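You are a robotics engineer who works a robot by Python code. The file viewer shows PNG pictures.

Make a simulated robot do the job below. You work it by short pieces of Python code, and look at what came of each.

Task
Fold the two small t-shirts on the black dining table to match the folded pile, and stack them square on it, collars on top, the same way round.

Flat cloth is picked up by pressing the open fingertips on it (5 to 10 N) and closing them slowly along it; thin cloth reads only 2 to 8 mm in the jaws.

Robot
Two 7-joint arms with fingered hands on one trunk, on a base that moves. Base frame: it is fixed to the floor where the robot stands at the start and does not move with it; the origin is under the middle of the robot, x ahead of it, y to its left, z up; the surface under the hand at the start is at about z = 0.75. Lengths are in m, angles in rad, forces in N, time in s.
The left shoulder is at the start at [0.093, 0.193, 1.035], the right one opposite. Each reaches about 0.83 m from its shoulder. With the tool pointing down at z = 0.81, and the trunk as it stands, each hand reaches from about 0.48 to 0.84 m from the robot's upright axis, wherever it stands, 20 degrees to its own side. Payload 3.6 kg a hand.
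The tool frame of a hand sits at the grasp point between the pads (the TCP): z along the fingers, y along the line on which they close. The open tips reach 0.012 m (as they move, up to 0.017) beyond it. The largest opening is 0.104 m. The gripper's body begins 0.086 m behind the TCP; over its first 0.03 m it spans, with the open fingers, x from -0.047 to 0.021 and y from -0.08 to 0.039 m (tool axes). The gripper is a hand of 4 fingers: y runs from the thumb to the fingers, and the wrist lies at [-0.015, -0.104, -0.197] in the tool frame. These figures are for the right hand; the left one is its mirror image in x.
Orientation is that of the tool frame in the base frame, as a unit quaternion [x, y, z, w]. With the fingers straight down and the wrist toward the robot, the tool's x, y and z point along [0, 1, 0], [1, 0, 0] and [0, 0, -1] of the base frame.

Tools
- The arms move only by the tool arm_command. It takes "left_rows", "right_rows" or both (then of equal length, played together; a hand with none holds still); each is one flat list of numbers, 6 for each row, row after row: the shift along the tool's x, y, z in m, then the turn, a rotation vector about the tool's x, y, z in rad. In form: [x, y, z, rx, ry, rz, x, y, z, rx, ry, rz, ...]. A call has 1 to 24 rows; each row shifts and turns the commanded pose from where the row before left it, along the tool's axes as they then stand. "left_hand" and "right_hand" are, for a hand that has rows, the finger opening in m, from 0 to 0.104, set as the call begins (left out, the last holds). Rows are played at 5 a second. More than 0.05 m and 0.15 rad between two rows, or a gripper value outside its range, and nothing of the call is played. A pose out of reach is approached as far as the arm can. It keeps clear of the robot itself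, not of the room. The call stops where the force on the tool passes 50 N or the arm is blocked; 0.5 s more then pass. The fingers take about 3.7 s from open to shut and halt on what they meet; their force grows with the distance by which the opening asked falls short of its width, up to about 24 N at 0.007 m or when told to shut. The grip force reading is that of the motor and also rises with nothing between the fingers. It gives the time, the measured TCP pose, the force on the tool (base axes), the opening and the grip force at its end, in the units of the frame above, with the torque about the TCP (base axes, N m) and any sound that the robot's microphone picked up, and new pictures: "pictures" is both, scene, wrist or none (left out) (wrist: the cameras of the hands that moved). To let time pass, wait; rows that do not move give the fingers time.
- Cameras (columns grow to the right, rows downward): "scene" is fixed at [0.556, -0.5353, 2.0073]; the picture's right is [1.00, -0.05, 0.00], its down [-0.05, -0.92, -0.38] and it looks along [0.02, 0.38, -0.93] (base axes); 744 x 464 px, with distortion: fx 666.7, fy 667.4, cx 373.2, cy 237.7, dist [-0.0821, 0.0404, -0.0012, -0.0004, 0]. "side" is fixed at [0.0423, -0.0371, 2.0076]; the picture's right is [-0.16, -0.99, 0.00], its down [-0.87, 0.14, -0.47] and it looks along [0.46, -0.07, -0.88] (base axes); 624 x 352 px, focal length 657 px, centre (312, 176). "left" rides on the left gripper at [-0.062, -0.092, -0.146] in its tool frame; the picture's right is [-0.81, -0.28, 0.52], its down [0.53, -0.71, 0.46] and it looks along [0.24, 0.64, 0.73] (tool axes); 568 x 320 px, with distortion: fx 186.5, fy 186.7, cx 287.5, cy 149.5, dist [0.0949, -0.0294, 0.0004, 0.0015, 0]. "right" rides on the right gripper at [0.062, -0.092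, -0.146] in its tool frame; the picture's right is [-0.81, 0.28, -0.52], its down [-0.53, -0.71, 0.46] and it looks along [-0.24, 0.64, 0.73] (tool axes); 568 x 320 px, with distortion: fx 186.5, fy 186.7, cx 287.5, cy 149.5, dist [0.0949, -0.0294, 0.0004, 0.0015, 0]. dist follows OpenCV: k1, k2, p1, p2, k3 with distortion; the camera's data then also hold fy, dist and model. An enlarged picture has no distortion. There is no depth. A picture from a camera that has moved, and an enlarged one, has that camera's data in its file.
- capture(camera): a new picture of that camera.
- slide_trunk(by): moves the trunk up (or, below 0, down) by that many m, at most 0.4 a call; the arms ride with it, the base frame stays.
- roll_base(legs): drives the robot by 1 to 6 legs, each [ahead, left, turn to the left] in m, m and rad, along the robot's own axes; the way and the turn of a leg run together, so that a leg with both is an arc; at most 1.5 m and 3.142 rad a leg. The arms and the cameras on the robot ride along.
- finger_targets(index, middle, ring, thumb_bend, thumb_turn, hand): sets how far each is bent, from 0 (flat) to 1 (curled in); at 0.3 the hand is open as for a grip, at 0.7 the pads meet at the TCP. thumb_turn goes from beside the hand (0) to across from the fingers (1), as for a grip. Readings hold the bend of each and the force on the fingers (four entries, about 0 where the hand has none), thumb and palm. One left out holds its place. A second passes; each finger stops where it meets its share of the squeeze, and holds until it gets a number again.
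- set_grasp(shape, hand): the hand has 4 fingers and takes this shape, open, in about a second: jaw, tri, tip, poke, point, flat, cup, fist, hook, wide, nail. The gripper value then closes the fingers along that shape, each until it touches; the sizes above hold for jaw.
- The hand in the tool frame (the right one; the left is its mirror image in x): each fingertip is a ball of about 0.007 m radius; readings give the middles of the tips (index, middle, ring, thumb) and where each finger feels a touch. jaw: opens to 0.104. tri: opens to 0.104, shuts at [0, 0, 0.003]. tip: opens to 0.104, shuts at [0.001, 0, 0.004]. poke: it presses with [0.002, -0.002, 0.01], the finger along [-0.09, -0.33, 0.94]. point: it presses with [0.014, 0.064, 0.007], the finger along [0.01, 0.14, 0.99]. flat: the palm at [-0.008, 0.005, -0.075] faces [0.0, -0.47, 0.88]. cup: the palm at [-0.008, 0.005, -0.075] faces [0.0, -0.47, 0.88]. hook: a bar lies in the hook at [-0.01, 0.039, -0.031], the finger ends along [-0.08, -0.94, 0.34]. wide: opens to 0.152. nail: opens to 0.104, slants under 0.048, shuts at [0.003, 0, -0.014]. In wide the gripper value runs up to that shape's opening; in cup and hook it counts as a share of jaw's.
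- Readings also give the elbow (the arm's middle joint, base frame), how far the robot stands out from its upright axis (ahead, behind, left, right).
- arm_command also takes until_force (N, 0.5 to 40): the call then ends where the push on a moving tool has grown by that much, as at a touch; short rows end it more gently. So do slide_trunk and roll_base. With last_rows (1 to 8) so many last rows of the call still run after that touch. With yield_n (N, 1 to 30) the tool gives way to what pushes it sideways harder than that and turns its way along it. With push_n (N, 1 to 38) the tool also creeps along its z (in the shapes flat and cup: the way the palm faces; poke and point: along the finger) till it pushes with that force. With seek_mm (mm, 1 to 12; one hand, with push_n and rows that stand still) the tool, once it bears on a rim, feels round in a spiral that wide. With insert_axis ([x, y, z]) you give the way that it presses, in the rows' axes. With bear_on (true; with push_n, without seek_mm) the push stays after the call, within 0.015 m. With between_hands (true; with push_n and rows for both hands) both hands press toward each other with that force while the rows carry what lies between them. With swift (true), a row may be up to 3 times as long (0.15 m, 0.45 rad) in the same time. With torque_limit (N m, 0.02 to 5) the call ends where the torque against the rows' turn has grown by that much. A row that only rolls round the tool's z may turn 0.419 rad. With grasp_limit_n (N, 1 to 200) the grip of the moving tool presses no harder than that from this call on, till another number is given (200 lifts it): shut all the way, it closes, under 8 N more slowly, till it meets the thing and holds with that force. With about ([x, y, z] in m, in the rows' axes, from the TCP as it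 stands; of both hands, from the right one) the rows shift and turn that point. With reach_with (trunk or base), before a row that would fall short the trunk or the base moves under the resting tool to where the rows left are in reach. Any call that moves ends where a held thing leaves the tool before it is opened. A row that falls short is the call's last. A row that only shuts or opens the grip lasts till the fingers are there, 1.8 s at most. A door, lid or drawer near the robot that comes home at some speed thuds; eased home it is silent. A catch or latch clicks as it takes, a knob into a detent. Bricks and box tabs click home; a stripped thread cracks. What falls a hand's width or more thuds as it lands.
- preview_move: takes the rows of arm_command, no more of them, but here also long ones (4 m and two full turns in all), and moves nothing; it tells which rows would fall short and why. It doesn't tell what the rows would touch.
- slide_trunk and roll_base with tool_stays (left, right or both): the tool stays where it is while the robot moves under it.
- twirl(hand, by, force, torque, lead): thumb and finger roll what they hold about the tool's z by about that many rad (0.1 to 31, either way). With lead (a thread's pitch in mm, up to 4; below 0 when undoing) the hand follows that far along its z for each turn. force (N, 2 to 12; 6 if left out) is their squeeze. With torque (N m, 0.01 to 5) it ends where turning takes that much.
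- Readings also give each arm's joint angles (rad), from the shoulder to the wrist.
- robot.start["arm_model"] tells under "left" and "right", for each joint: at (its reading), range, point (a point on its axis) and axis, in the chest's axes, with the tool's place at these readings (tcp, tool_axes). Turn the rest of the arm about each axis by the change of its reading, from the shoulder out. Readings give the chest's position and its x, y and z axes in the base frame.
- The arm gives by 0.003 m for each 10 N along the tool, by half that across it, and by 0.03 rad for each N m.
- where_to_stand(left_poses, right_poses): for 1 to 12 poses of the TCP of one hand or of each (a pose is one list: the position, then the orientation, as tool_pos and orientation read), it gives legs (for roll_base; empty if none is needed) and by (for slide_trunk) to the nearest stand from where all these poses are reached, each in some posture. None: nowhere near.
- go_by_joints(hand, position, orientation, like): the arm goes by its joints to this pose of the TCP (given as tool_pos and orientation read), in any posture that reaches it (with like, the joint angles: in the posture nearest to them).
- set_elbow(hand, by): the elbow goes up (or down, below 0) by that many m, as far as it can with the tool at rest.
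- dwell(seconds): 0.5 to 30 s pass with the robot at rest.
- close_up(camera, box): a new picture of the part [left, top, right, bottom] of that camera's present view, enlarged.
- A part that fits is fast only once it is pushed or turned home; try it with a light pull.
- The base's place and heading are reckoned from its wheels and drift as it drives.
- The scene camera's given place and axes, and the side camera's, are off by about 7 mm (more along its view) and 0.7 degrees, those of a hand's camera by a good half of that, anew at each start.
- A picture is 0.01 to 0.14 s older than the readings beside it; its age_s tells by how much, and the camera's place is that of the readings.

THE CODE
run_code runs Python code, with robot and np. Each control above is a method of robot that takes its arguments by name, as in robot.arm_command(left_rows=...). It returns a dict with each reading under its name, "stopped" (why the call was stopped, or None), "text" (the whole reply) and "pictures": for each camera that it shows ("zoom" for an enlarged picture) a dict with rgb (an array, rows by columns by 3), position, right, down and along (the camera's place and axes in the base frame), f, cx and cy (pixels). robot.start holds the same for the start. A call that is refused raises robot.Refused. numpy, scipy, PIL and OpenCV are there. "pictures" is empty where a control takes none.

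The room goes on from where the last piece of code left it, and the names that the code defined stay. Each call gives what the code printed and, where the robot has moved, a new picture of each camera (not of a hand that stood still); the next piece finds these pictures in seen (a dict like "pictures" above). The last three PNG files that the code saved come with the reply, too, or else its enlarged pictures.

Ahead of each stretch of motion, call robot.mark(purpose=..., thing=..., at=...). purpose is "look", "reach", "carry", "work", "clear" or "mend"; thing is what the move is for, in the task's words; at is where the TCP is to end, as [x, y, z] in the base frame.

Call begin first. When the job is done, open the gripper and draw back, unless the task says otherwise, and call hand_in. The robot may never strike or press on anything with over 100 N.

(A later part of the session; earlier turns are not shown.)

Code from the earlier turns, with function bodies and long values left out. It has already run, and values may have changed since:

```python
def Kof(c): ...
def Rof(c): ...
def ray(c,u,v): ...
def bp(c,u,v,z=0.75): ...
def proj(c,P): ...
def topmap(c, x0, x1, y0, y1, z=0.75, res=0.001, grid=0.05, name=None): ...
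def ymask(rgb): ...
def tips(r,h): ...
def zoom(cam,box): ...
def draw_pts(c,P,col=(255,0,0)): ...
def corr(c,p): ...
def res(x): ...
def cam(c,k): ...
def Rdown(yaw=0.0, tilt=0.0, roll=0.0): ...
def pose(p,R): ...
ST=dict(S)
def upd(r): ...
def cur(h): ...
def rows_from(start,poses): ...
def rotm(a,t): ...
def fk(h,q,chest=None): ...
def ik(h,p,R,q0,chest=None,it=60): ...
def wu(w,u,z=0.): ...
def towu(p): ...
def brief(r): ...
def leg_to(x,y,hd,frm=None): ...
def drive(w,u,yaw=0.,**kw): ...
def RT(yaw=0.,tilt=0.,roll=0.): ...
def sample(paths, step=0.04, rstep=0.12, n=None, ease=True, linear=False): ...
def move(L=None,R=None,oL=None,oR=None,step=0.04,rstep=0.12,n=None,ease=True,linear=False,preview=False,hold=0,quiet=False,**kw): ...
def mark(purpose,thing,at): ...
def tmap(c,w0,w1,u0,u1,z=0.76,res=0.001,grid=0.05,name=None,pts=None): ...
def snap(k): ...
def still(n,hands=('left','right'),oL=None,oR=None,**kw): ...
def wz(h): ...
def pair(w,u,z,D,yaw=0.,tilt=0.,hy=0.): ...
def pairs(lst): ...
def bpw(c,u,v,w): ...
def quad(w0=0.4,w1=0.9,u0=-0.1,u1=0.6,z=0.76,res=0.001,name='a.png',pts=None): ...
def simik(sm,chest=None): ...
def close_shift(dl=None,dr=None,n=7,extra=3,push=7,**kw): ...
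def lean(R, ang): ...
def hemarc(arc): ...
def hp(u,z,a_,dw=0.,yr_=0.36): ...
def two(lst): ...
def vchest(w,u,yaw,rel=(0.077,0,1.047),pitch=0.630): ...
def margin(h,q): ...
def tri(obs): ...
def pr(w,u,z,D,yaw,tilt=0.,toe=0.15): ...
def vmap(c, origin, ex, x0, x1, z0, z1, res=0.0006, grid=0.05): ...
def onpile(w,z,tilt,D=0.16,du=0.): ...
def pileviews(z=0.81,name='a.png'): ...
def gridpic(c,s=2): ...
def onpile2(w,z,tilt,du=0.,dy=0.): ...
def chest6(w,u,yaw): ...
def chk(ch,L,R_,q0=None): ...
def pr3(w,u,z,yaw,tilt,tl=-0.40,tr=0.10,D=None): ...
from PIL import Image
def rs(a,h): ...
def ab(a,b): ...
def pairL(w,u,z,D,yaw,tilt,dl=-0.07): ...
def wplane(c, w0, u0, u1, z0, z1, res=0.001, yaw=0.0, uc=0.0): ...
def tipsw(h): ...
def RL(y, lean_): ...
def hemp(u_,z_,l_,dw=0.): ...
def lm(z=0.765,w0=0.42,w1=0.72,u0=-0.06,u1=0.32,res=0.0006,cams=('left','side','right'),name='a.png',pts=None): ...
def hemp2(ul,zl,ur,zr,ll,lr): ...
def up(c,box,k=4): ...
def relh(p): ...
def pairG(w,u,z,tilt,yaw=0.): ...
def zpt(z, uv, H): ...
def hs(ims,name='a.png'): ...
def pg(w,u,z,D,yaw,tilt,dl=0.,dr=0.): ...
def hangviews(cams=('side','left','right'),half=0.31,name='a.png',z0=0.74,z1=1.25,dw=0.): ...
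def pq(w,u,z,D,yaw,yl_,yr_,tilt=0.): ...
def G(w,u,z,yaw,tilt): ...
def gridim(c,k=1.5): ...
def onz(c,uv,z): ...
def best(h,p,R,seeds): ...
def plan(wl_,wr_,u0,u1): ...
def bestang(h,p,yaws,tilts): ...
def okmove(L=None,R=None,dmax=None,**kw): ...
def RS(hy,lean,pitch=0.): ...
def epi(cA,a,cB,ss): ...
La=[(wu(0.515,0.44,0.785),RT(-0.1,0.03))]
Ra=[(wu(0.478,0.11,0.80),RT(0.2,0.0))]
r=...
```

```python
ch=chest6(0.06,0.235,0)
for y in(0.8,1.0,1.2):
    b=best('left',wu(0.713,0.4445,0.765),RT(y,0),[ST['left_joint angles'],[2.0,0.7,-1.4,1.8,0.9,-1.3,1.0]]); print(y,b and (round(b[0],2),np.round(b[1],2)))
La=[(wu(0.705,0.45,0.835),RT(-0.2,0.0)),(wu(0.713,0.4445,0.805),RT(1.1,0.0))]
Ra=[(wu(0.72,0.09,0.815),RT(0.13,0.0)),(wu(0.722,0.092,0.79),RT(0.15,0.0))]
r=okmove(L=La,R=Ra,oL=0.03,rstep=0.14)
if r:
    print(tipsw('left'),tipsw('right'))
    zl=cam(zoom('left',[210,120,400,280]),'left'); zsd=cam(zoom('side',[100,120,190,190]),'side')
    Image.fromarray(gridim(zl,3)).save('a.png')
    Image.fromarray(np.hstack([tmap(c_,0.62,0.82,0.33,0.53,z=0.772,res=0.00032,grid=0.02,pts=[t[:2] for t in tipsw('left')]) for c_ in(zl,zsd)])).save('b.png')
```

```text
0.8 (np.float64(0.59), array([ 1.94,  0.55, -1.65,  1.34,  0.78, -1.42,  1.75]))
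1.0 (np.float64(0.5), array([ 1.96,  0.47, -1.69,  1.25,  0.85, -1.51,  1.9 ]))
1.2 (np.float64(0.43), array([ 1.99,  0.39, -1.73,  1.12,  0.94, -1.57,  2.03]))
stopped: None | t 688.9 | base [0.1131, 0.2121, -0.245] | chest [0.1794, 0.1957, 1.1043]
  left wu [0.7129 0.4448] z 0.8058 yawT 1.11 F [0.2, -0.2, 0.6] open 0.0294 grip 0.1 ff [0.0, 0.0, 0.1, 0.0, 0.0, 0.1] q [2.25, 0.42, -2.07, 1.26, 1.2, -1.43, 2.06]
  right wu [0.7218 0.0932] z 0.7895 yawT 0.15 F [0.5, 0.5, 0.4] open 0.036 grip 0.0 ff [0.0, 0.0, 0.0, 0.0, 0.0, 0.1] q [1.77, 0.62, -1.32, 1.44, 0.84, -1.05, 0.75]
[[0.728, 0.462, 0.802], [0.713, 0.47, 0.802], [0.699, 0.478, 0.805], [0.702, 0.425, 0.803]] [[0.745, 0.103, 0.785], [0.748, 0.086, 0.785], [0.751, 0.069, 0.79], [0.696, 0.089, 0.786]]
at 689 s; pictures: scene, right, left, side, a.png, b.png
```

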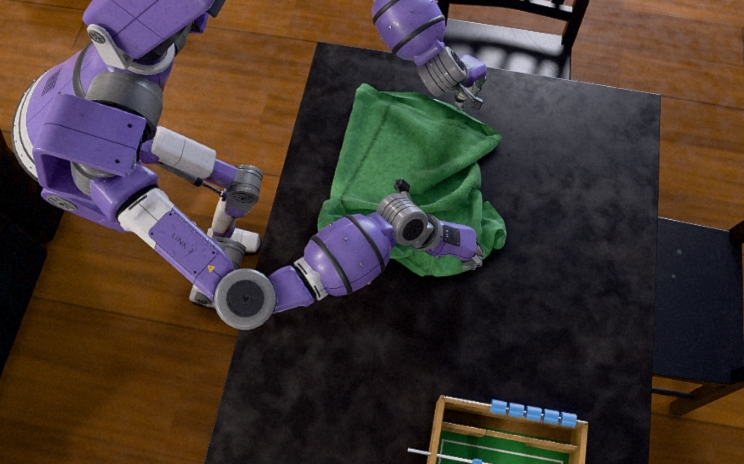

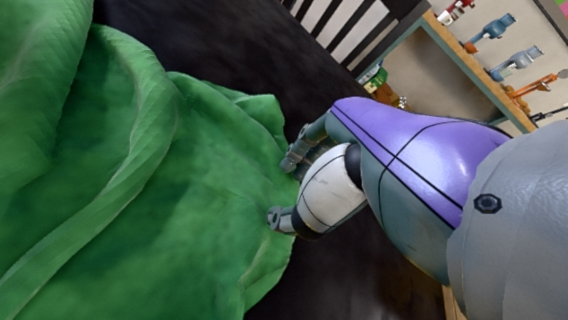

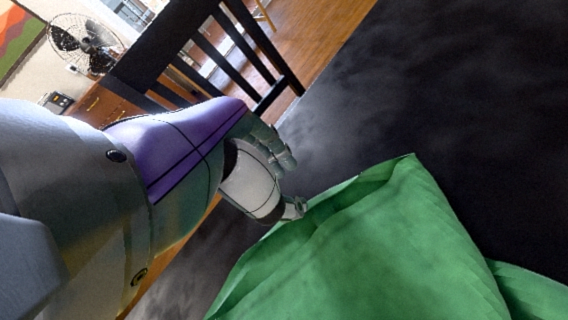

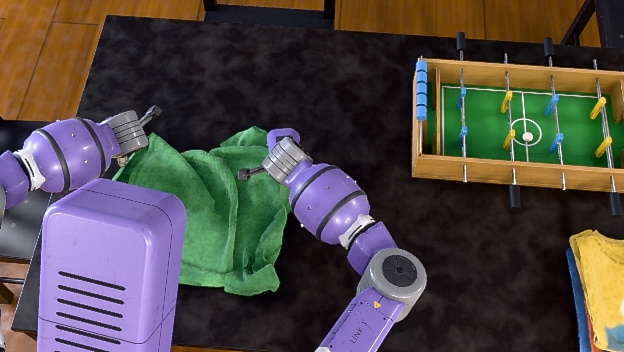

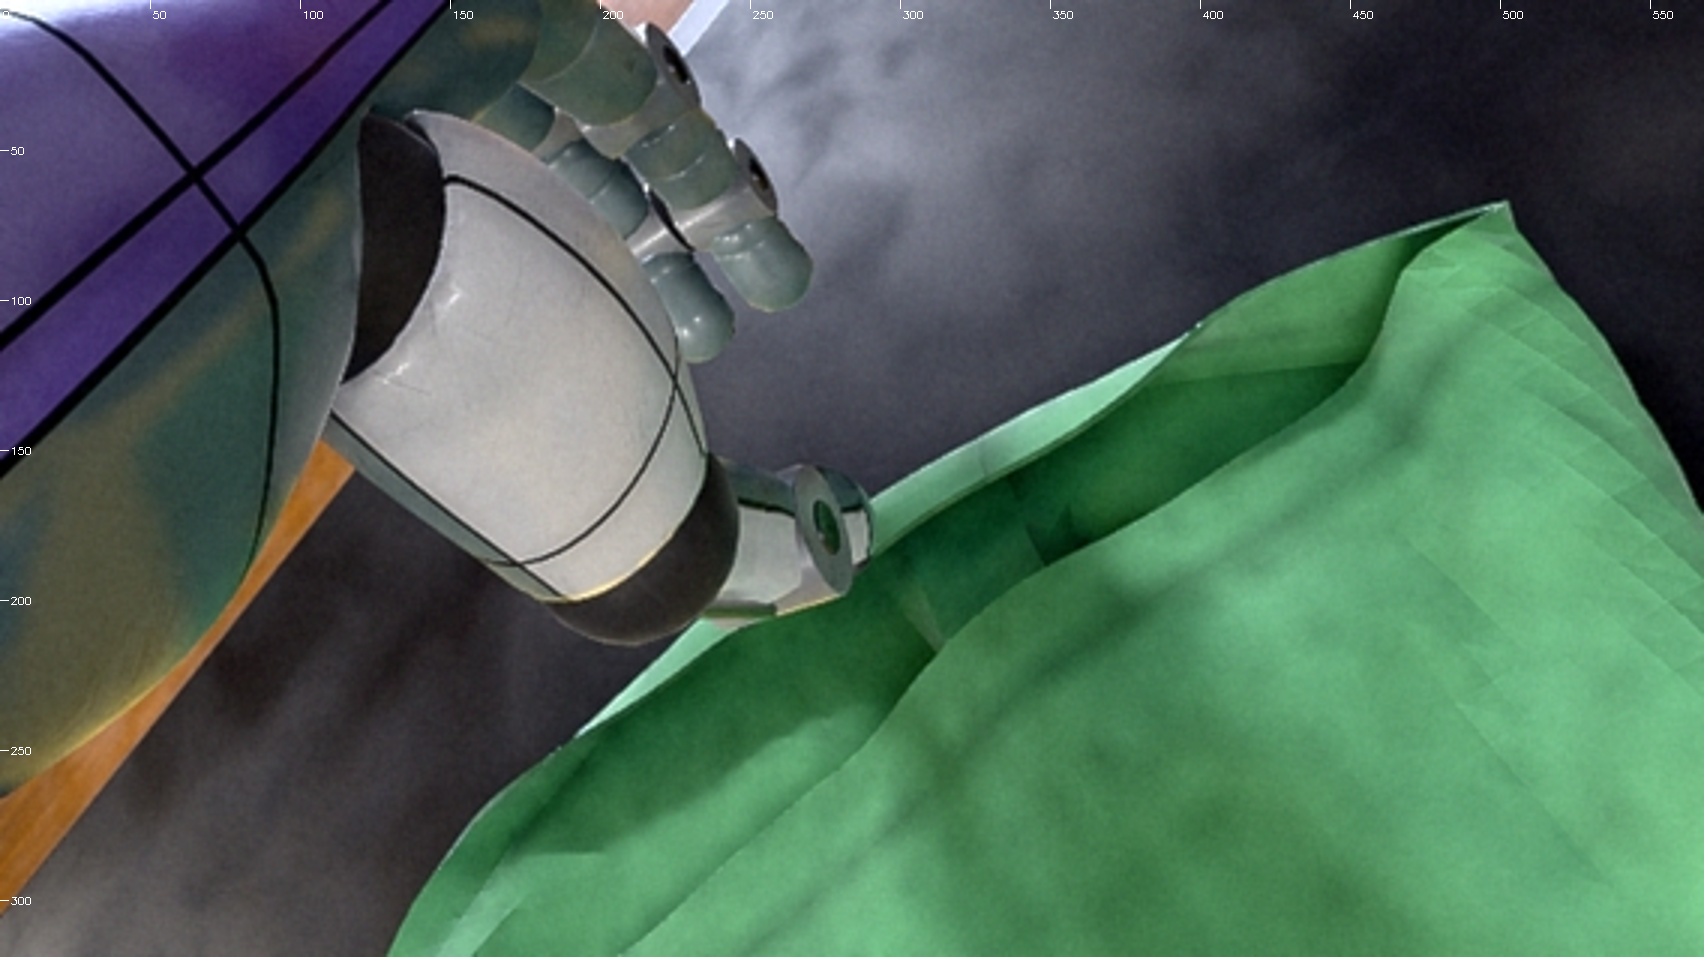

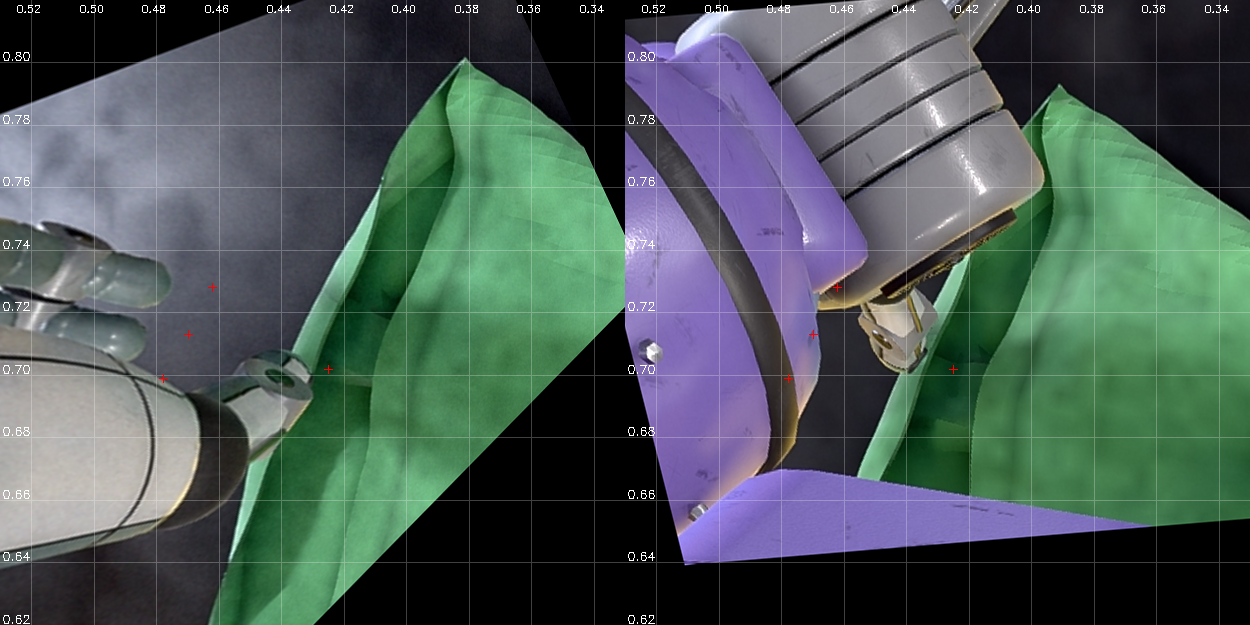

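```python
r=okmove(L=[(wu(0.721,0.4378,0.79),RT(1.1,0.0)),(wu(0.7215,0.4378,0.772),RT(1.1,0.0))],R=[(wu(0.722,0.092,0.783),RT(0.15,0.0)),(wu(0.722,0.092,0.776),RT(0.15,0.0))],step=0.012,quiet=True)
if r:
    r=still(6,push_n=5)
    print(tipsw('left'),tipsw('right'))
    hs([rs(zoom('left',[230,130,390,250])['rgb'],540),rs(zoom('right',[200,130,360,260])['rgb'],540)],'a.png')
```

```text
stopped: None | t 691.9 | base [0.1131, 0.2121, -0.245] | chest [0.1791, 0.1957, 1.1043]
  left wu [0.7217 0.438 ] z 0.7627 yawT 1.09 F [-0.4, -0.3, 3.1] open 0.0297 grip 0.0 ff [0.1, 0.1, 0.0, 0.0, 0.0, 0.1] q [2.14, 0.35, -2.06, 1.13, 1.15, -1.37, 2.04]
  right wu [0.7219 0.092 ] z 0.7649 yawT 0.15 F [0.6, 0.5, 1.2] open 0.036 grip 0.1 ff [0.0, 0.1, 0.0, 0.0, 0.0, 0.1] q [1.72, 0.61, -1.32, 1.41, 0.81, -1.0, 0.74]
[[0.737, 0.455, 0.759], [0.722, 0.463, 0.759], [0.708, 0.471, 0.762], [0.712, 0.418, 0.761]] [[0.745, 0.102, 0.761], [0.748, 0.085, 0.761], [0.751, 0.068, 0.765], [0.696, 0.088, 0.761]]
at 692 s; pictures: scene, right, left, side, a.png
```

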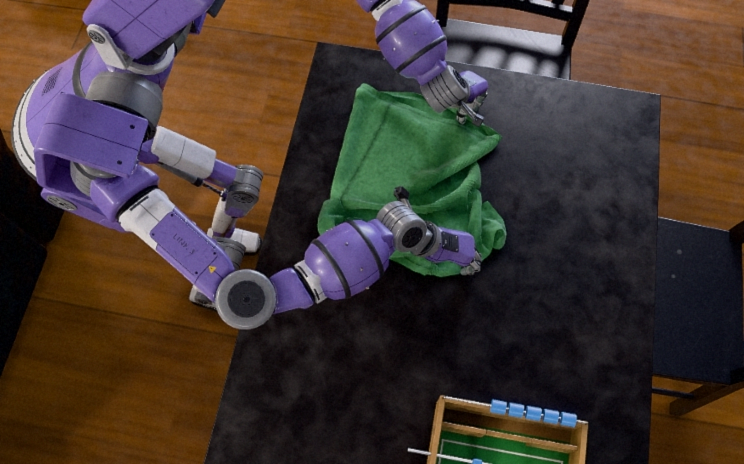

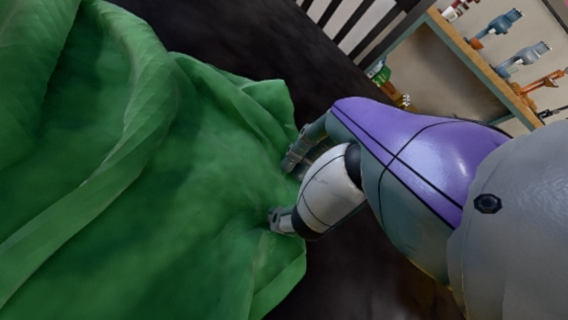

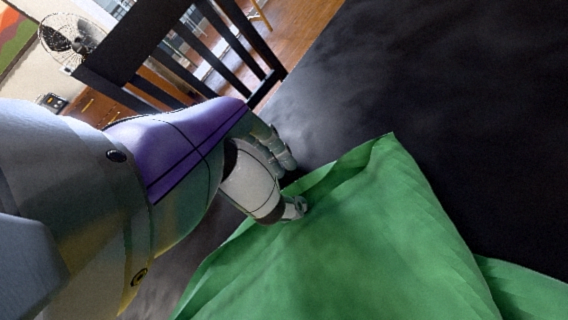

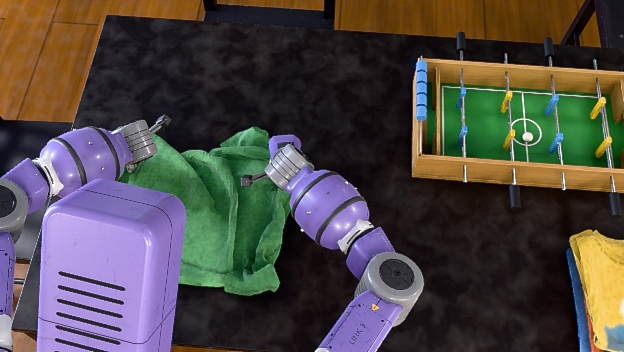

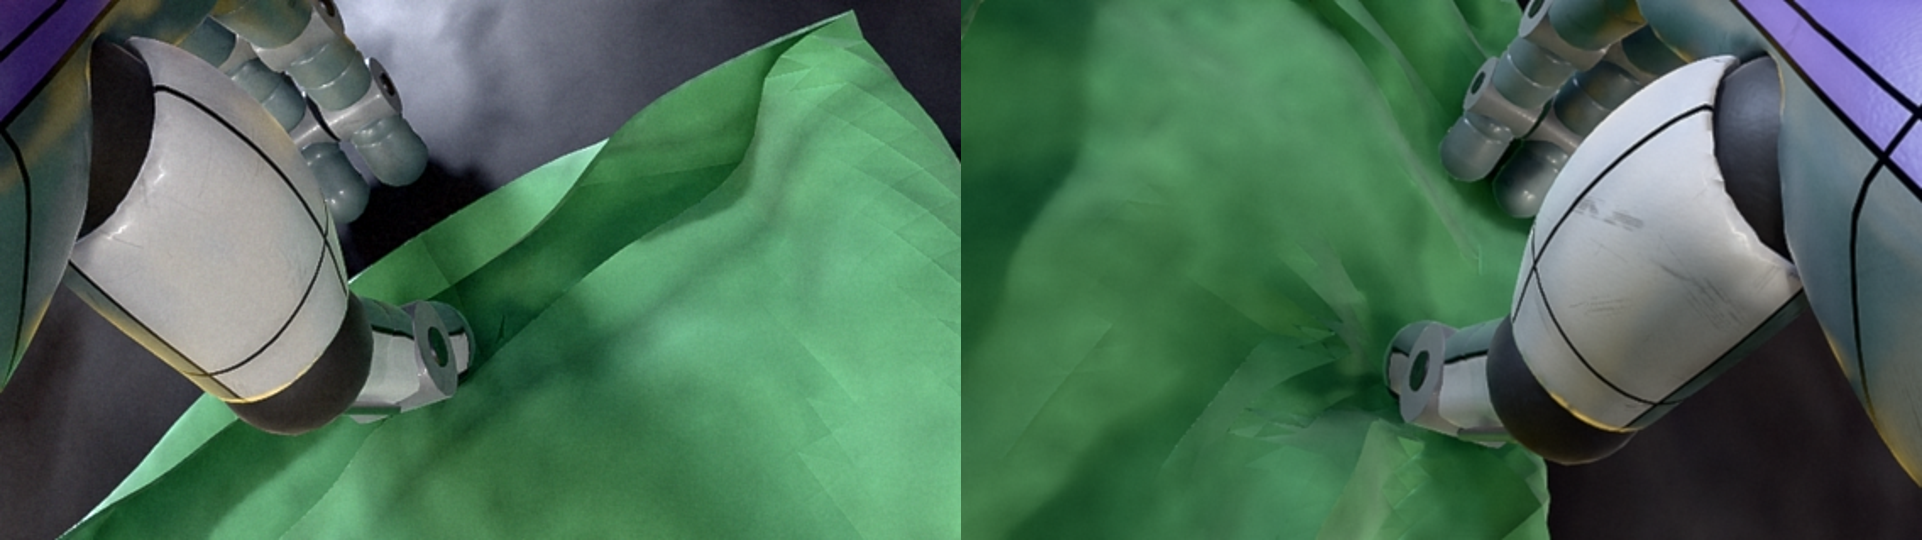

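```python
r=still(2,push_n=7)
r=close_shift(-0.007,0.0,n=6,extra=3)
La=[(wu(0.722,0.44,0.815),RT(1.0,0.03)),(wu(0.73,0.445,0.97),RT(0.6,0.2)),(wu(0.77,0.45,1.12),RT(0.25,0.48)),(wu(0.80,0.45,1.195),RT(0.1,0.6))]
Ra=[(wu(0.722,0.088,0.815),RT(0.15,0.03)),(wu(0.735,0.065,0.96),RT(0.12,0.2)),(wu(0.785,0.05,1.105),RT(0.08,0.5)),(wu(0.82,0.047,1.175),RT(0.05,0.62))]
mark('mend','green t-shirt: hang it by shoulder and hem seam',wu(0.82,0.047,1.175))
r=okmove(L=La,R=Ra,dmax=0.41,step=0.033)
if r: hangviews(half=0.33,z0=0.72,z1=1.25)
```

```text
stopped: None | t 693.0 | base [0.1131, 0.2121, -0.245] | chest [0.1786, 0.1958, 1.1044]
  left wu [0.7212 0.4382] z 0.7628 yawT 1.10 F [0.1, 0.2, 5.9] open 0.0294 grip 0.0 ff [0.1, 0.0, 0.0, 0.0, 0.1, 0.0] q [2.14, 0.35, -2.06, 1.13, 1.15, -1.37, 2.04]
  right wu [0.7221 0.0922] z 0.7645 yawT 0.15 F [0.4, 0.2, 5.0] open 0.0364 grip 0.0 ff [0.0, 0.1, 0.0, 0.1, 0.1, 0.0] q [1.72, 0.61, -1.32, 1.4, 0.81, -1.0, 0.74]
stopped: None | t 695.6 | base [0.113, 0.2121, -0.245] | chest [0.1783, 0.1956, 1.1043]
  left wu [0.7175 0.4302] z 0.7627 yawT 1.09 F [-0.3, -1.4, 6.3] open 0.0 grip 24.5 ff [0.0, 0.0, 0.1, 0.0, 0.0, 0.0] q [2.14, 0.34, -2.06, 1.15, 1.15, -1.38, 2.06]
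  right wu [0.7219 0.0917] z 0.765 yawT 0.15 F [0.3, -0.6, 6.4] open 0.0 grip 24.1 ff [0.1, 0.0, 0.0, 0.0, 0.1, 0.1] q [1.72, 0.61, -1.32, 1.4, 0.82, -1.0, 0.74]
left [[-0.0063, 0.0029, 0.0045], [0.0124, 0.0002, 0.0034], [0.0273, -0.0002, 0.0005], [0.0011, -0.0076, 0.0033]]
right [[0.0066, 0.0051, 0.0054], [-0.0106, 0.0058, 0.0049], [-0.0283, 0.0003, 0.0009], [0.0002, -0.0092, 0.004]]
stopped: None | t 700.0 | base [0.1131, 0.2122, -0.245] | chest [0.1793, 0.1957, 1.1043]
  left wu [0.8011 0.451 ] z 1.1915 yawT 0.10 F [-0.3, -0.3, 0.1] open 0.0 grip 23.8 ff [0.1, 0.0, 0.0, 0.0, 0.1, 0.1] q [2.65, 0.7, -1.71, 1.37, 0.96, -0.98, 0.98]
  right wu [0.8211 0.0475] z 1.1716 yawT 0.05 F [0.1, 0.8, -0.3] open 0.0 grip 24.2 ff [0.0, 0.0, 0.1, 0.0, 0.0, 0.0] q [2.22, 0.6, -1.07, 1.31, 0.75, -1.05, 0.65]
at 702 s; pictures: scene, right, left, side, a.png
```

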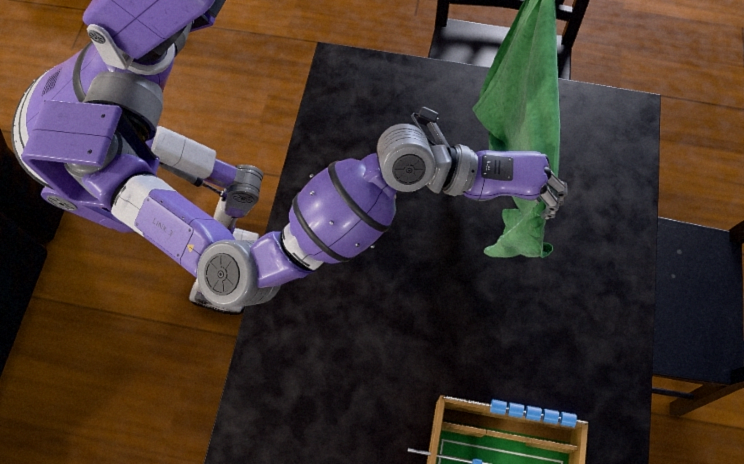

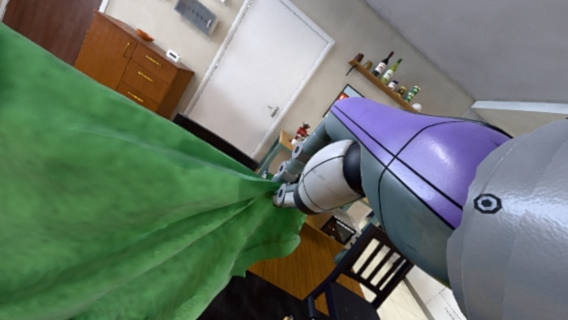

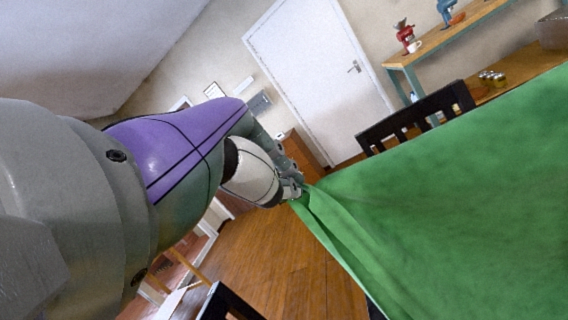

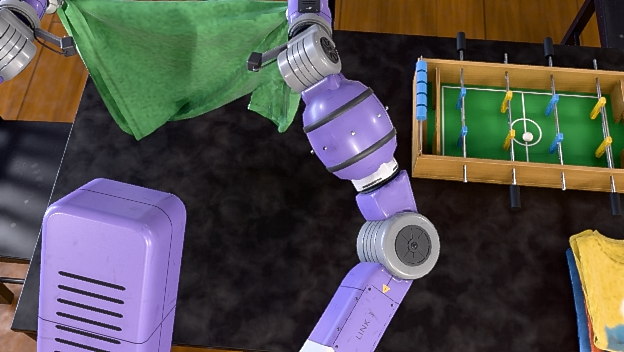

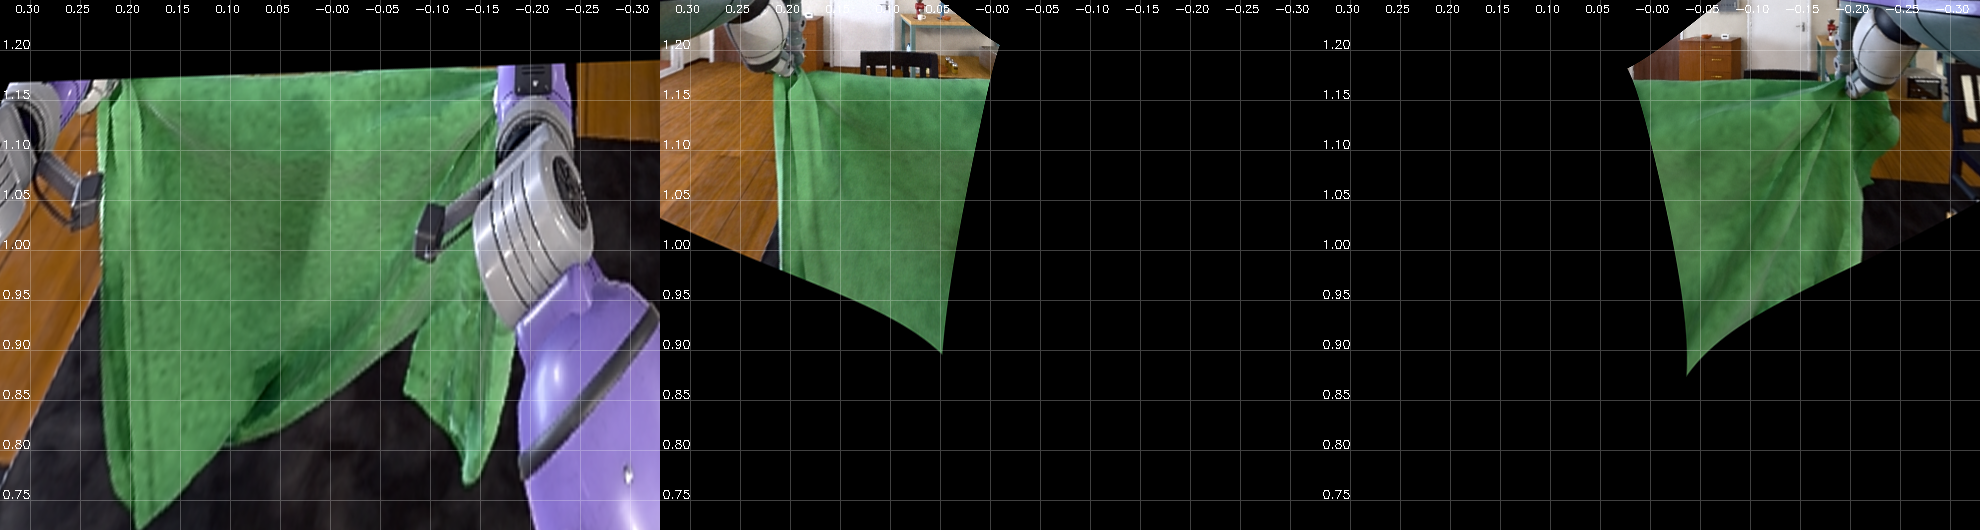

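```python
zsd=cam(zoom('side',[50,0,330,150]),'side'); zsc=cam(zoom('scene',[450,0,600,270]),'scene')
Image.fromarray(gridim(zsd,2.5)).save('a.png'); Image.fromarray(gridim(zsc,2)).save('b.png')
Image.fromarray(rs(zoom('scene',[470,180,590,270])['rgb'],700)).save('c.png')
```

```text
at 703 s; pictures: a.png, b.png, c.png
```

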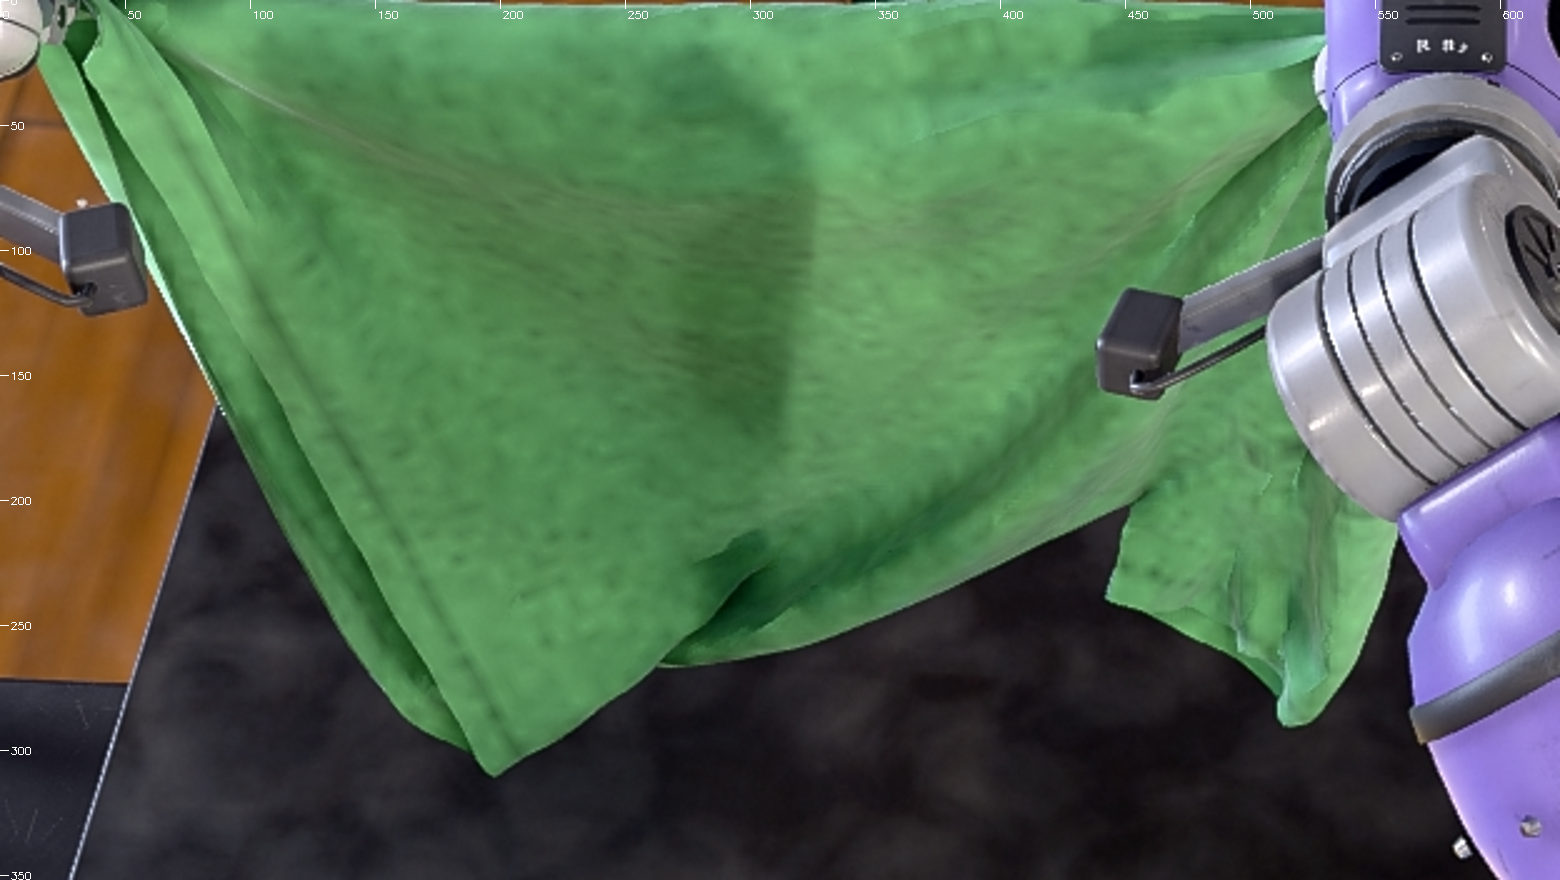

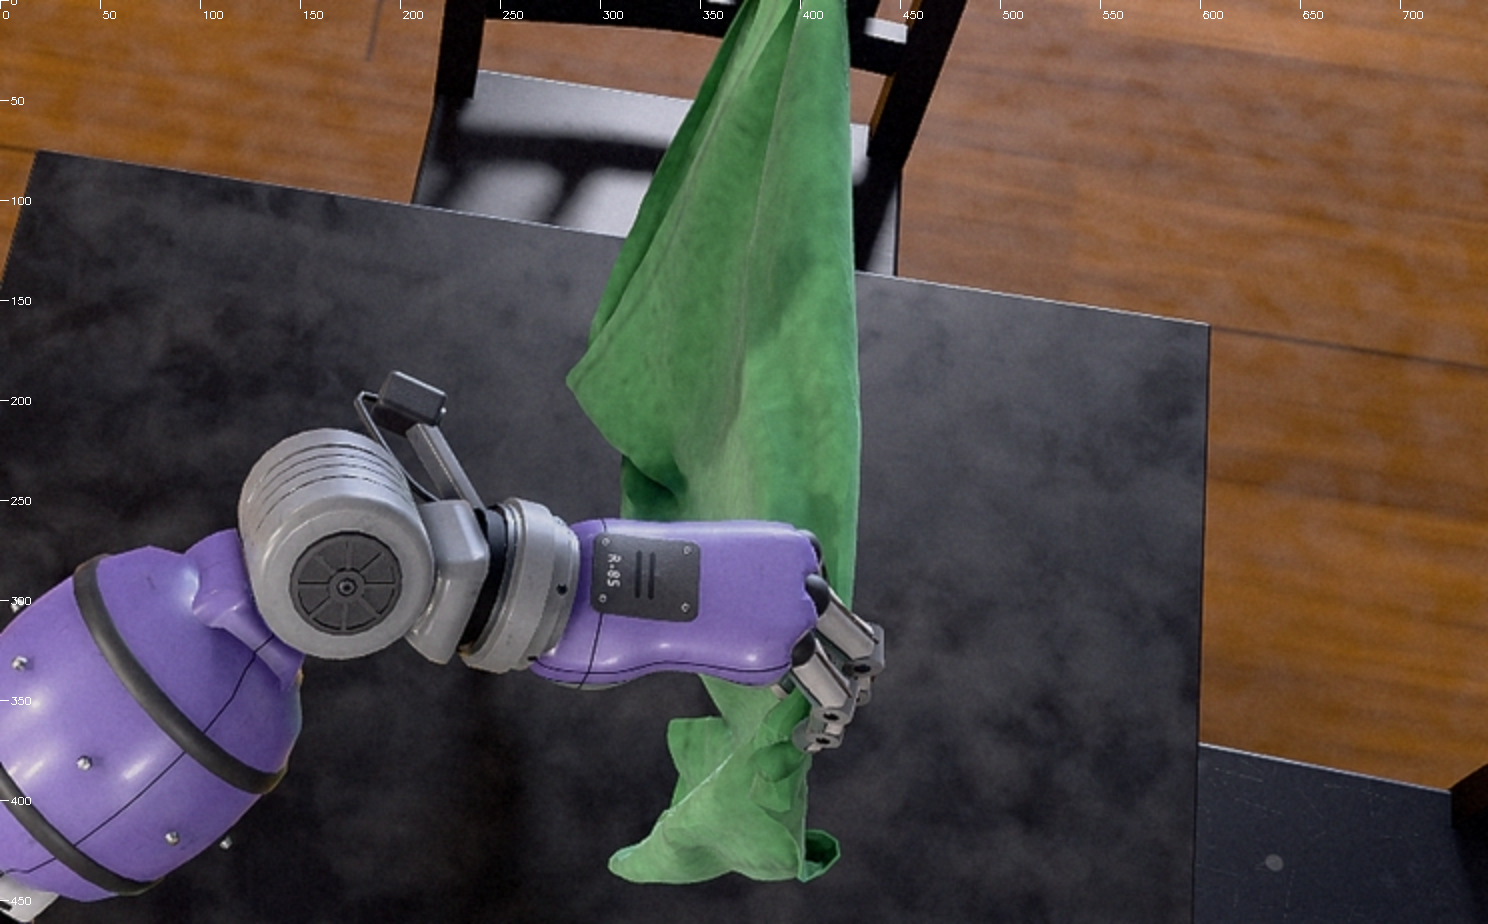

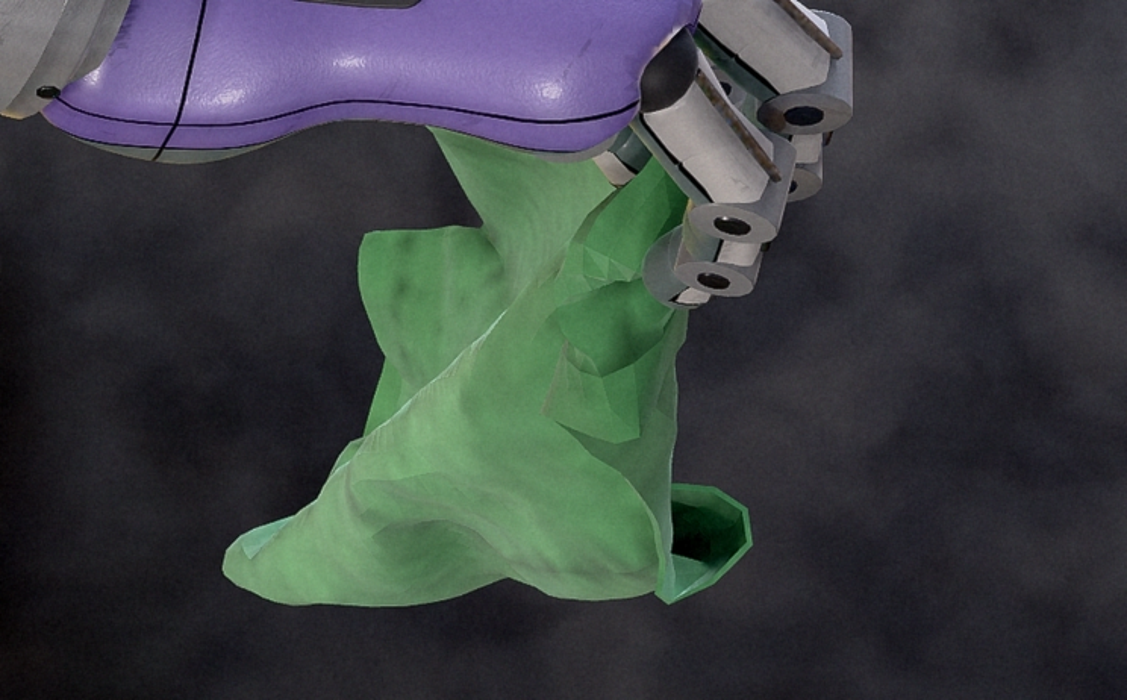

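```python
import inspect
hangviews(name='a.png')
s=snap('scene'); Image.fromarray(s['rgb']).resize((1488,928)).save('b.png')
s=snap('side'); Image.fromarray(s['rgb']).resize((1248,704)).save('c.png')
print(towu(cur('left')[0]),towu(cur('right')[0]))
```

```text
[0.80114261 0.45101828] [0.82106475 0.04752321]
at 703 s; pictures: a.png, b.png, c.png
```

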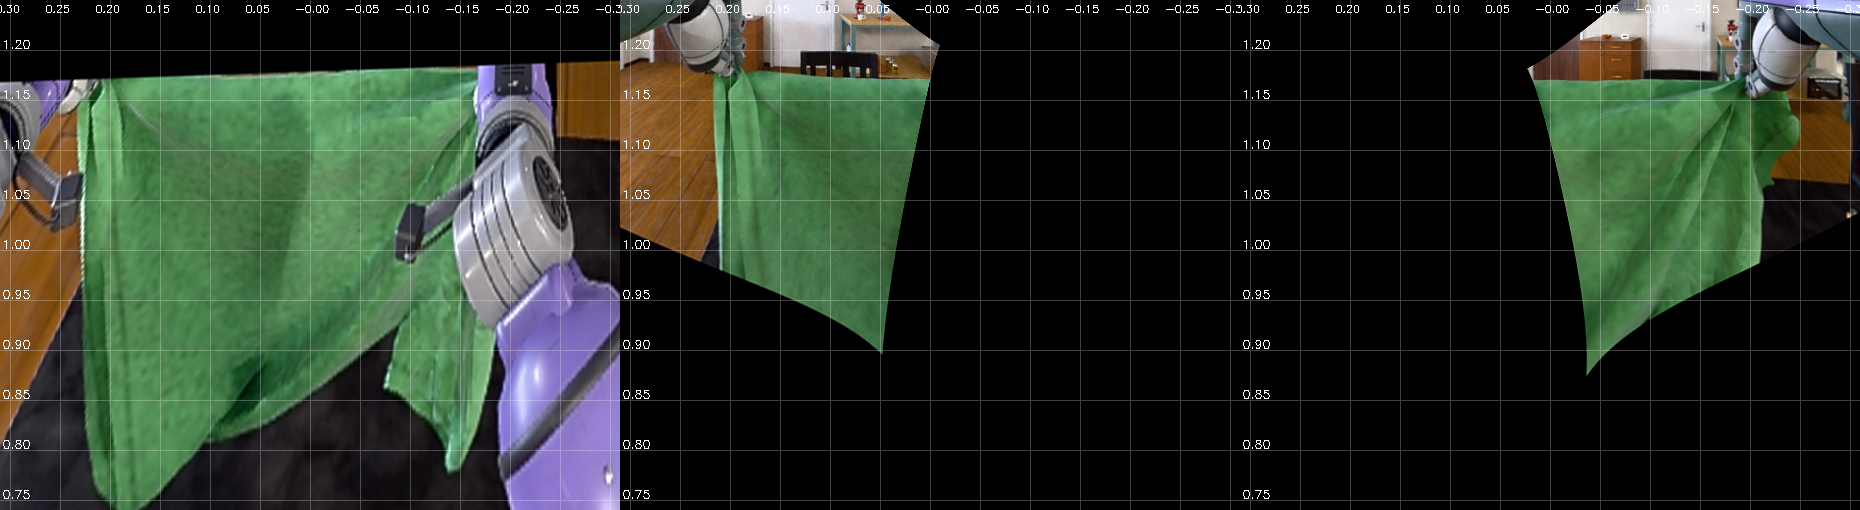

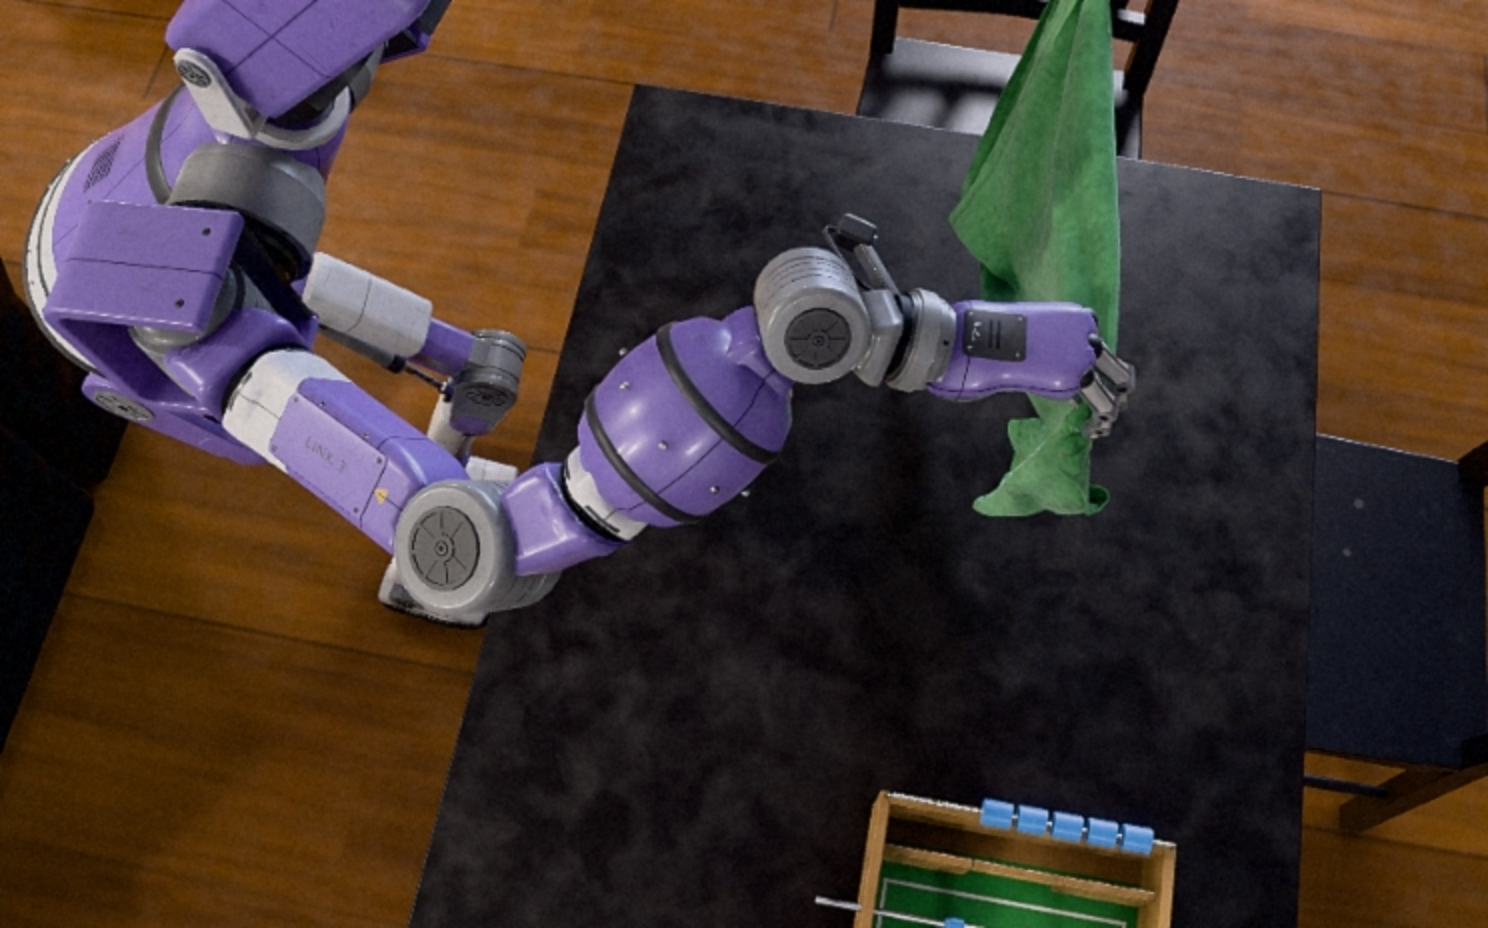

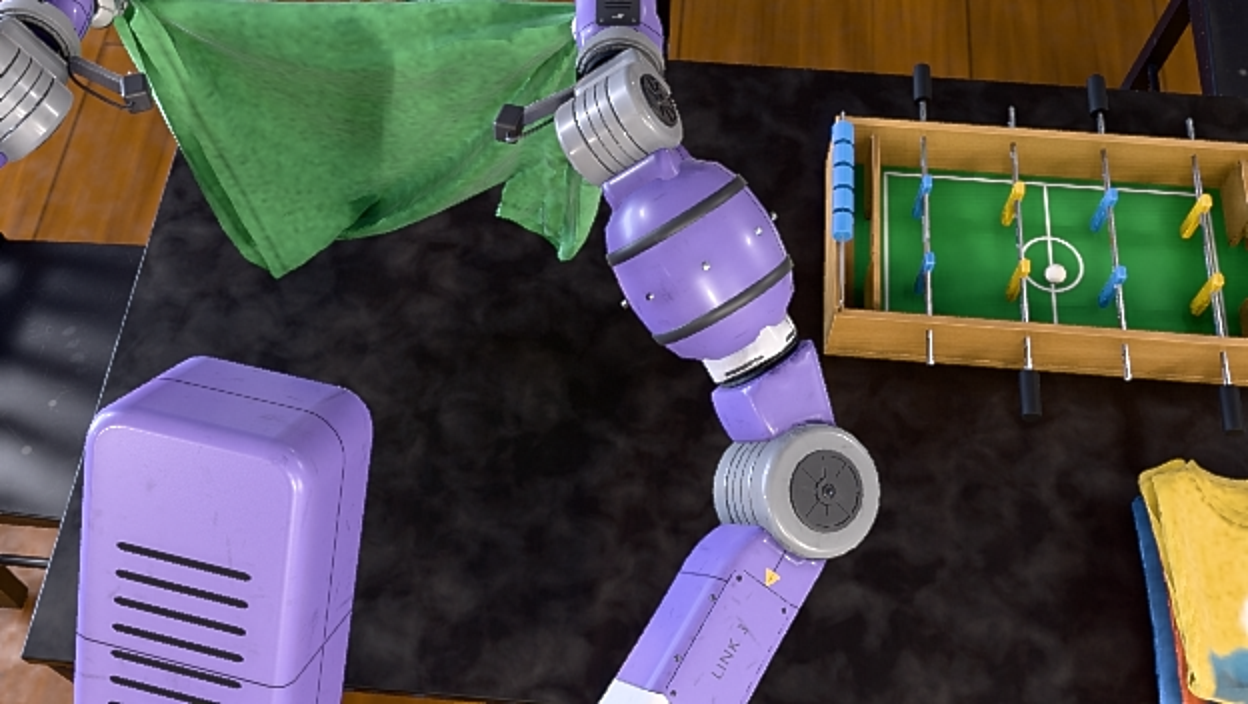

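```python
mark('carry','green t-shirt',wu(0.485,0.455,0.78))
Lp=[(0.85,0.452,1.172,.66),(0.882,0.452,1.145,.7),(0.855,0.452,1.113,.66),(0.775,0.453,1.075,.52),(0.67,0.454,0.99,.35)]
Rp=[(0.865,0.05,1.168,.66),(0.892,0.05,1.15,.7),(0.87,0.05,1.122,.68),(0.80,0.051,1.085,.56),(0.71,0.052,1.0,.4)]
r=okmove(L=[(wu(*x[:3]),RT(0.08,x[3])) for x in Lp],R=[(wu(*x[:3]),RT(0.06,x[3])) for x in Rp],dmax=0.41,step=0.042)
if r: quad(0.45,1.05,-0.12,0.6,res=0.001)
```

```text
stopped: None | t 705.1 | base [0.1131, 0.2121, -0.245] | chest [0.1792, 0.1956, 1.1046]
  left wu [0.6709 0.4528] z 0.9886 yawT 0.08 F [0.2, -1.0, 0.4] open 0.0 grip 24.0 ff [0.1, 0.1, 0.1, 0.0, 0.0, 0.1] q [2.47, 1.04, -1.82, 2.05, 0.77, -1.13, 1.33]
  right wu [0.7088 0.0521] z 0.9993 yawT 0.06 F [0.4, 0.6, -0.3] open 0.0 grip 23.4 ff [0.1, 0.0, 0.0, 0.1, 0.0, 0.0] q [1.93, 0.89, -1.14, 1.9, 0.7, -1.2, 0.95]
at 706 s; pictures: scene, right, left, side, a.png
```

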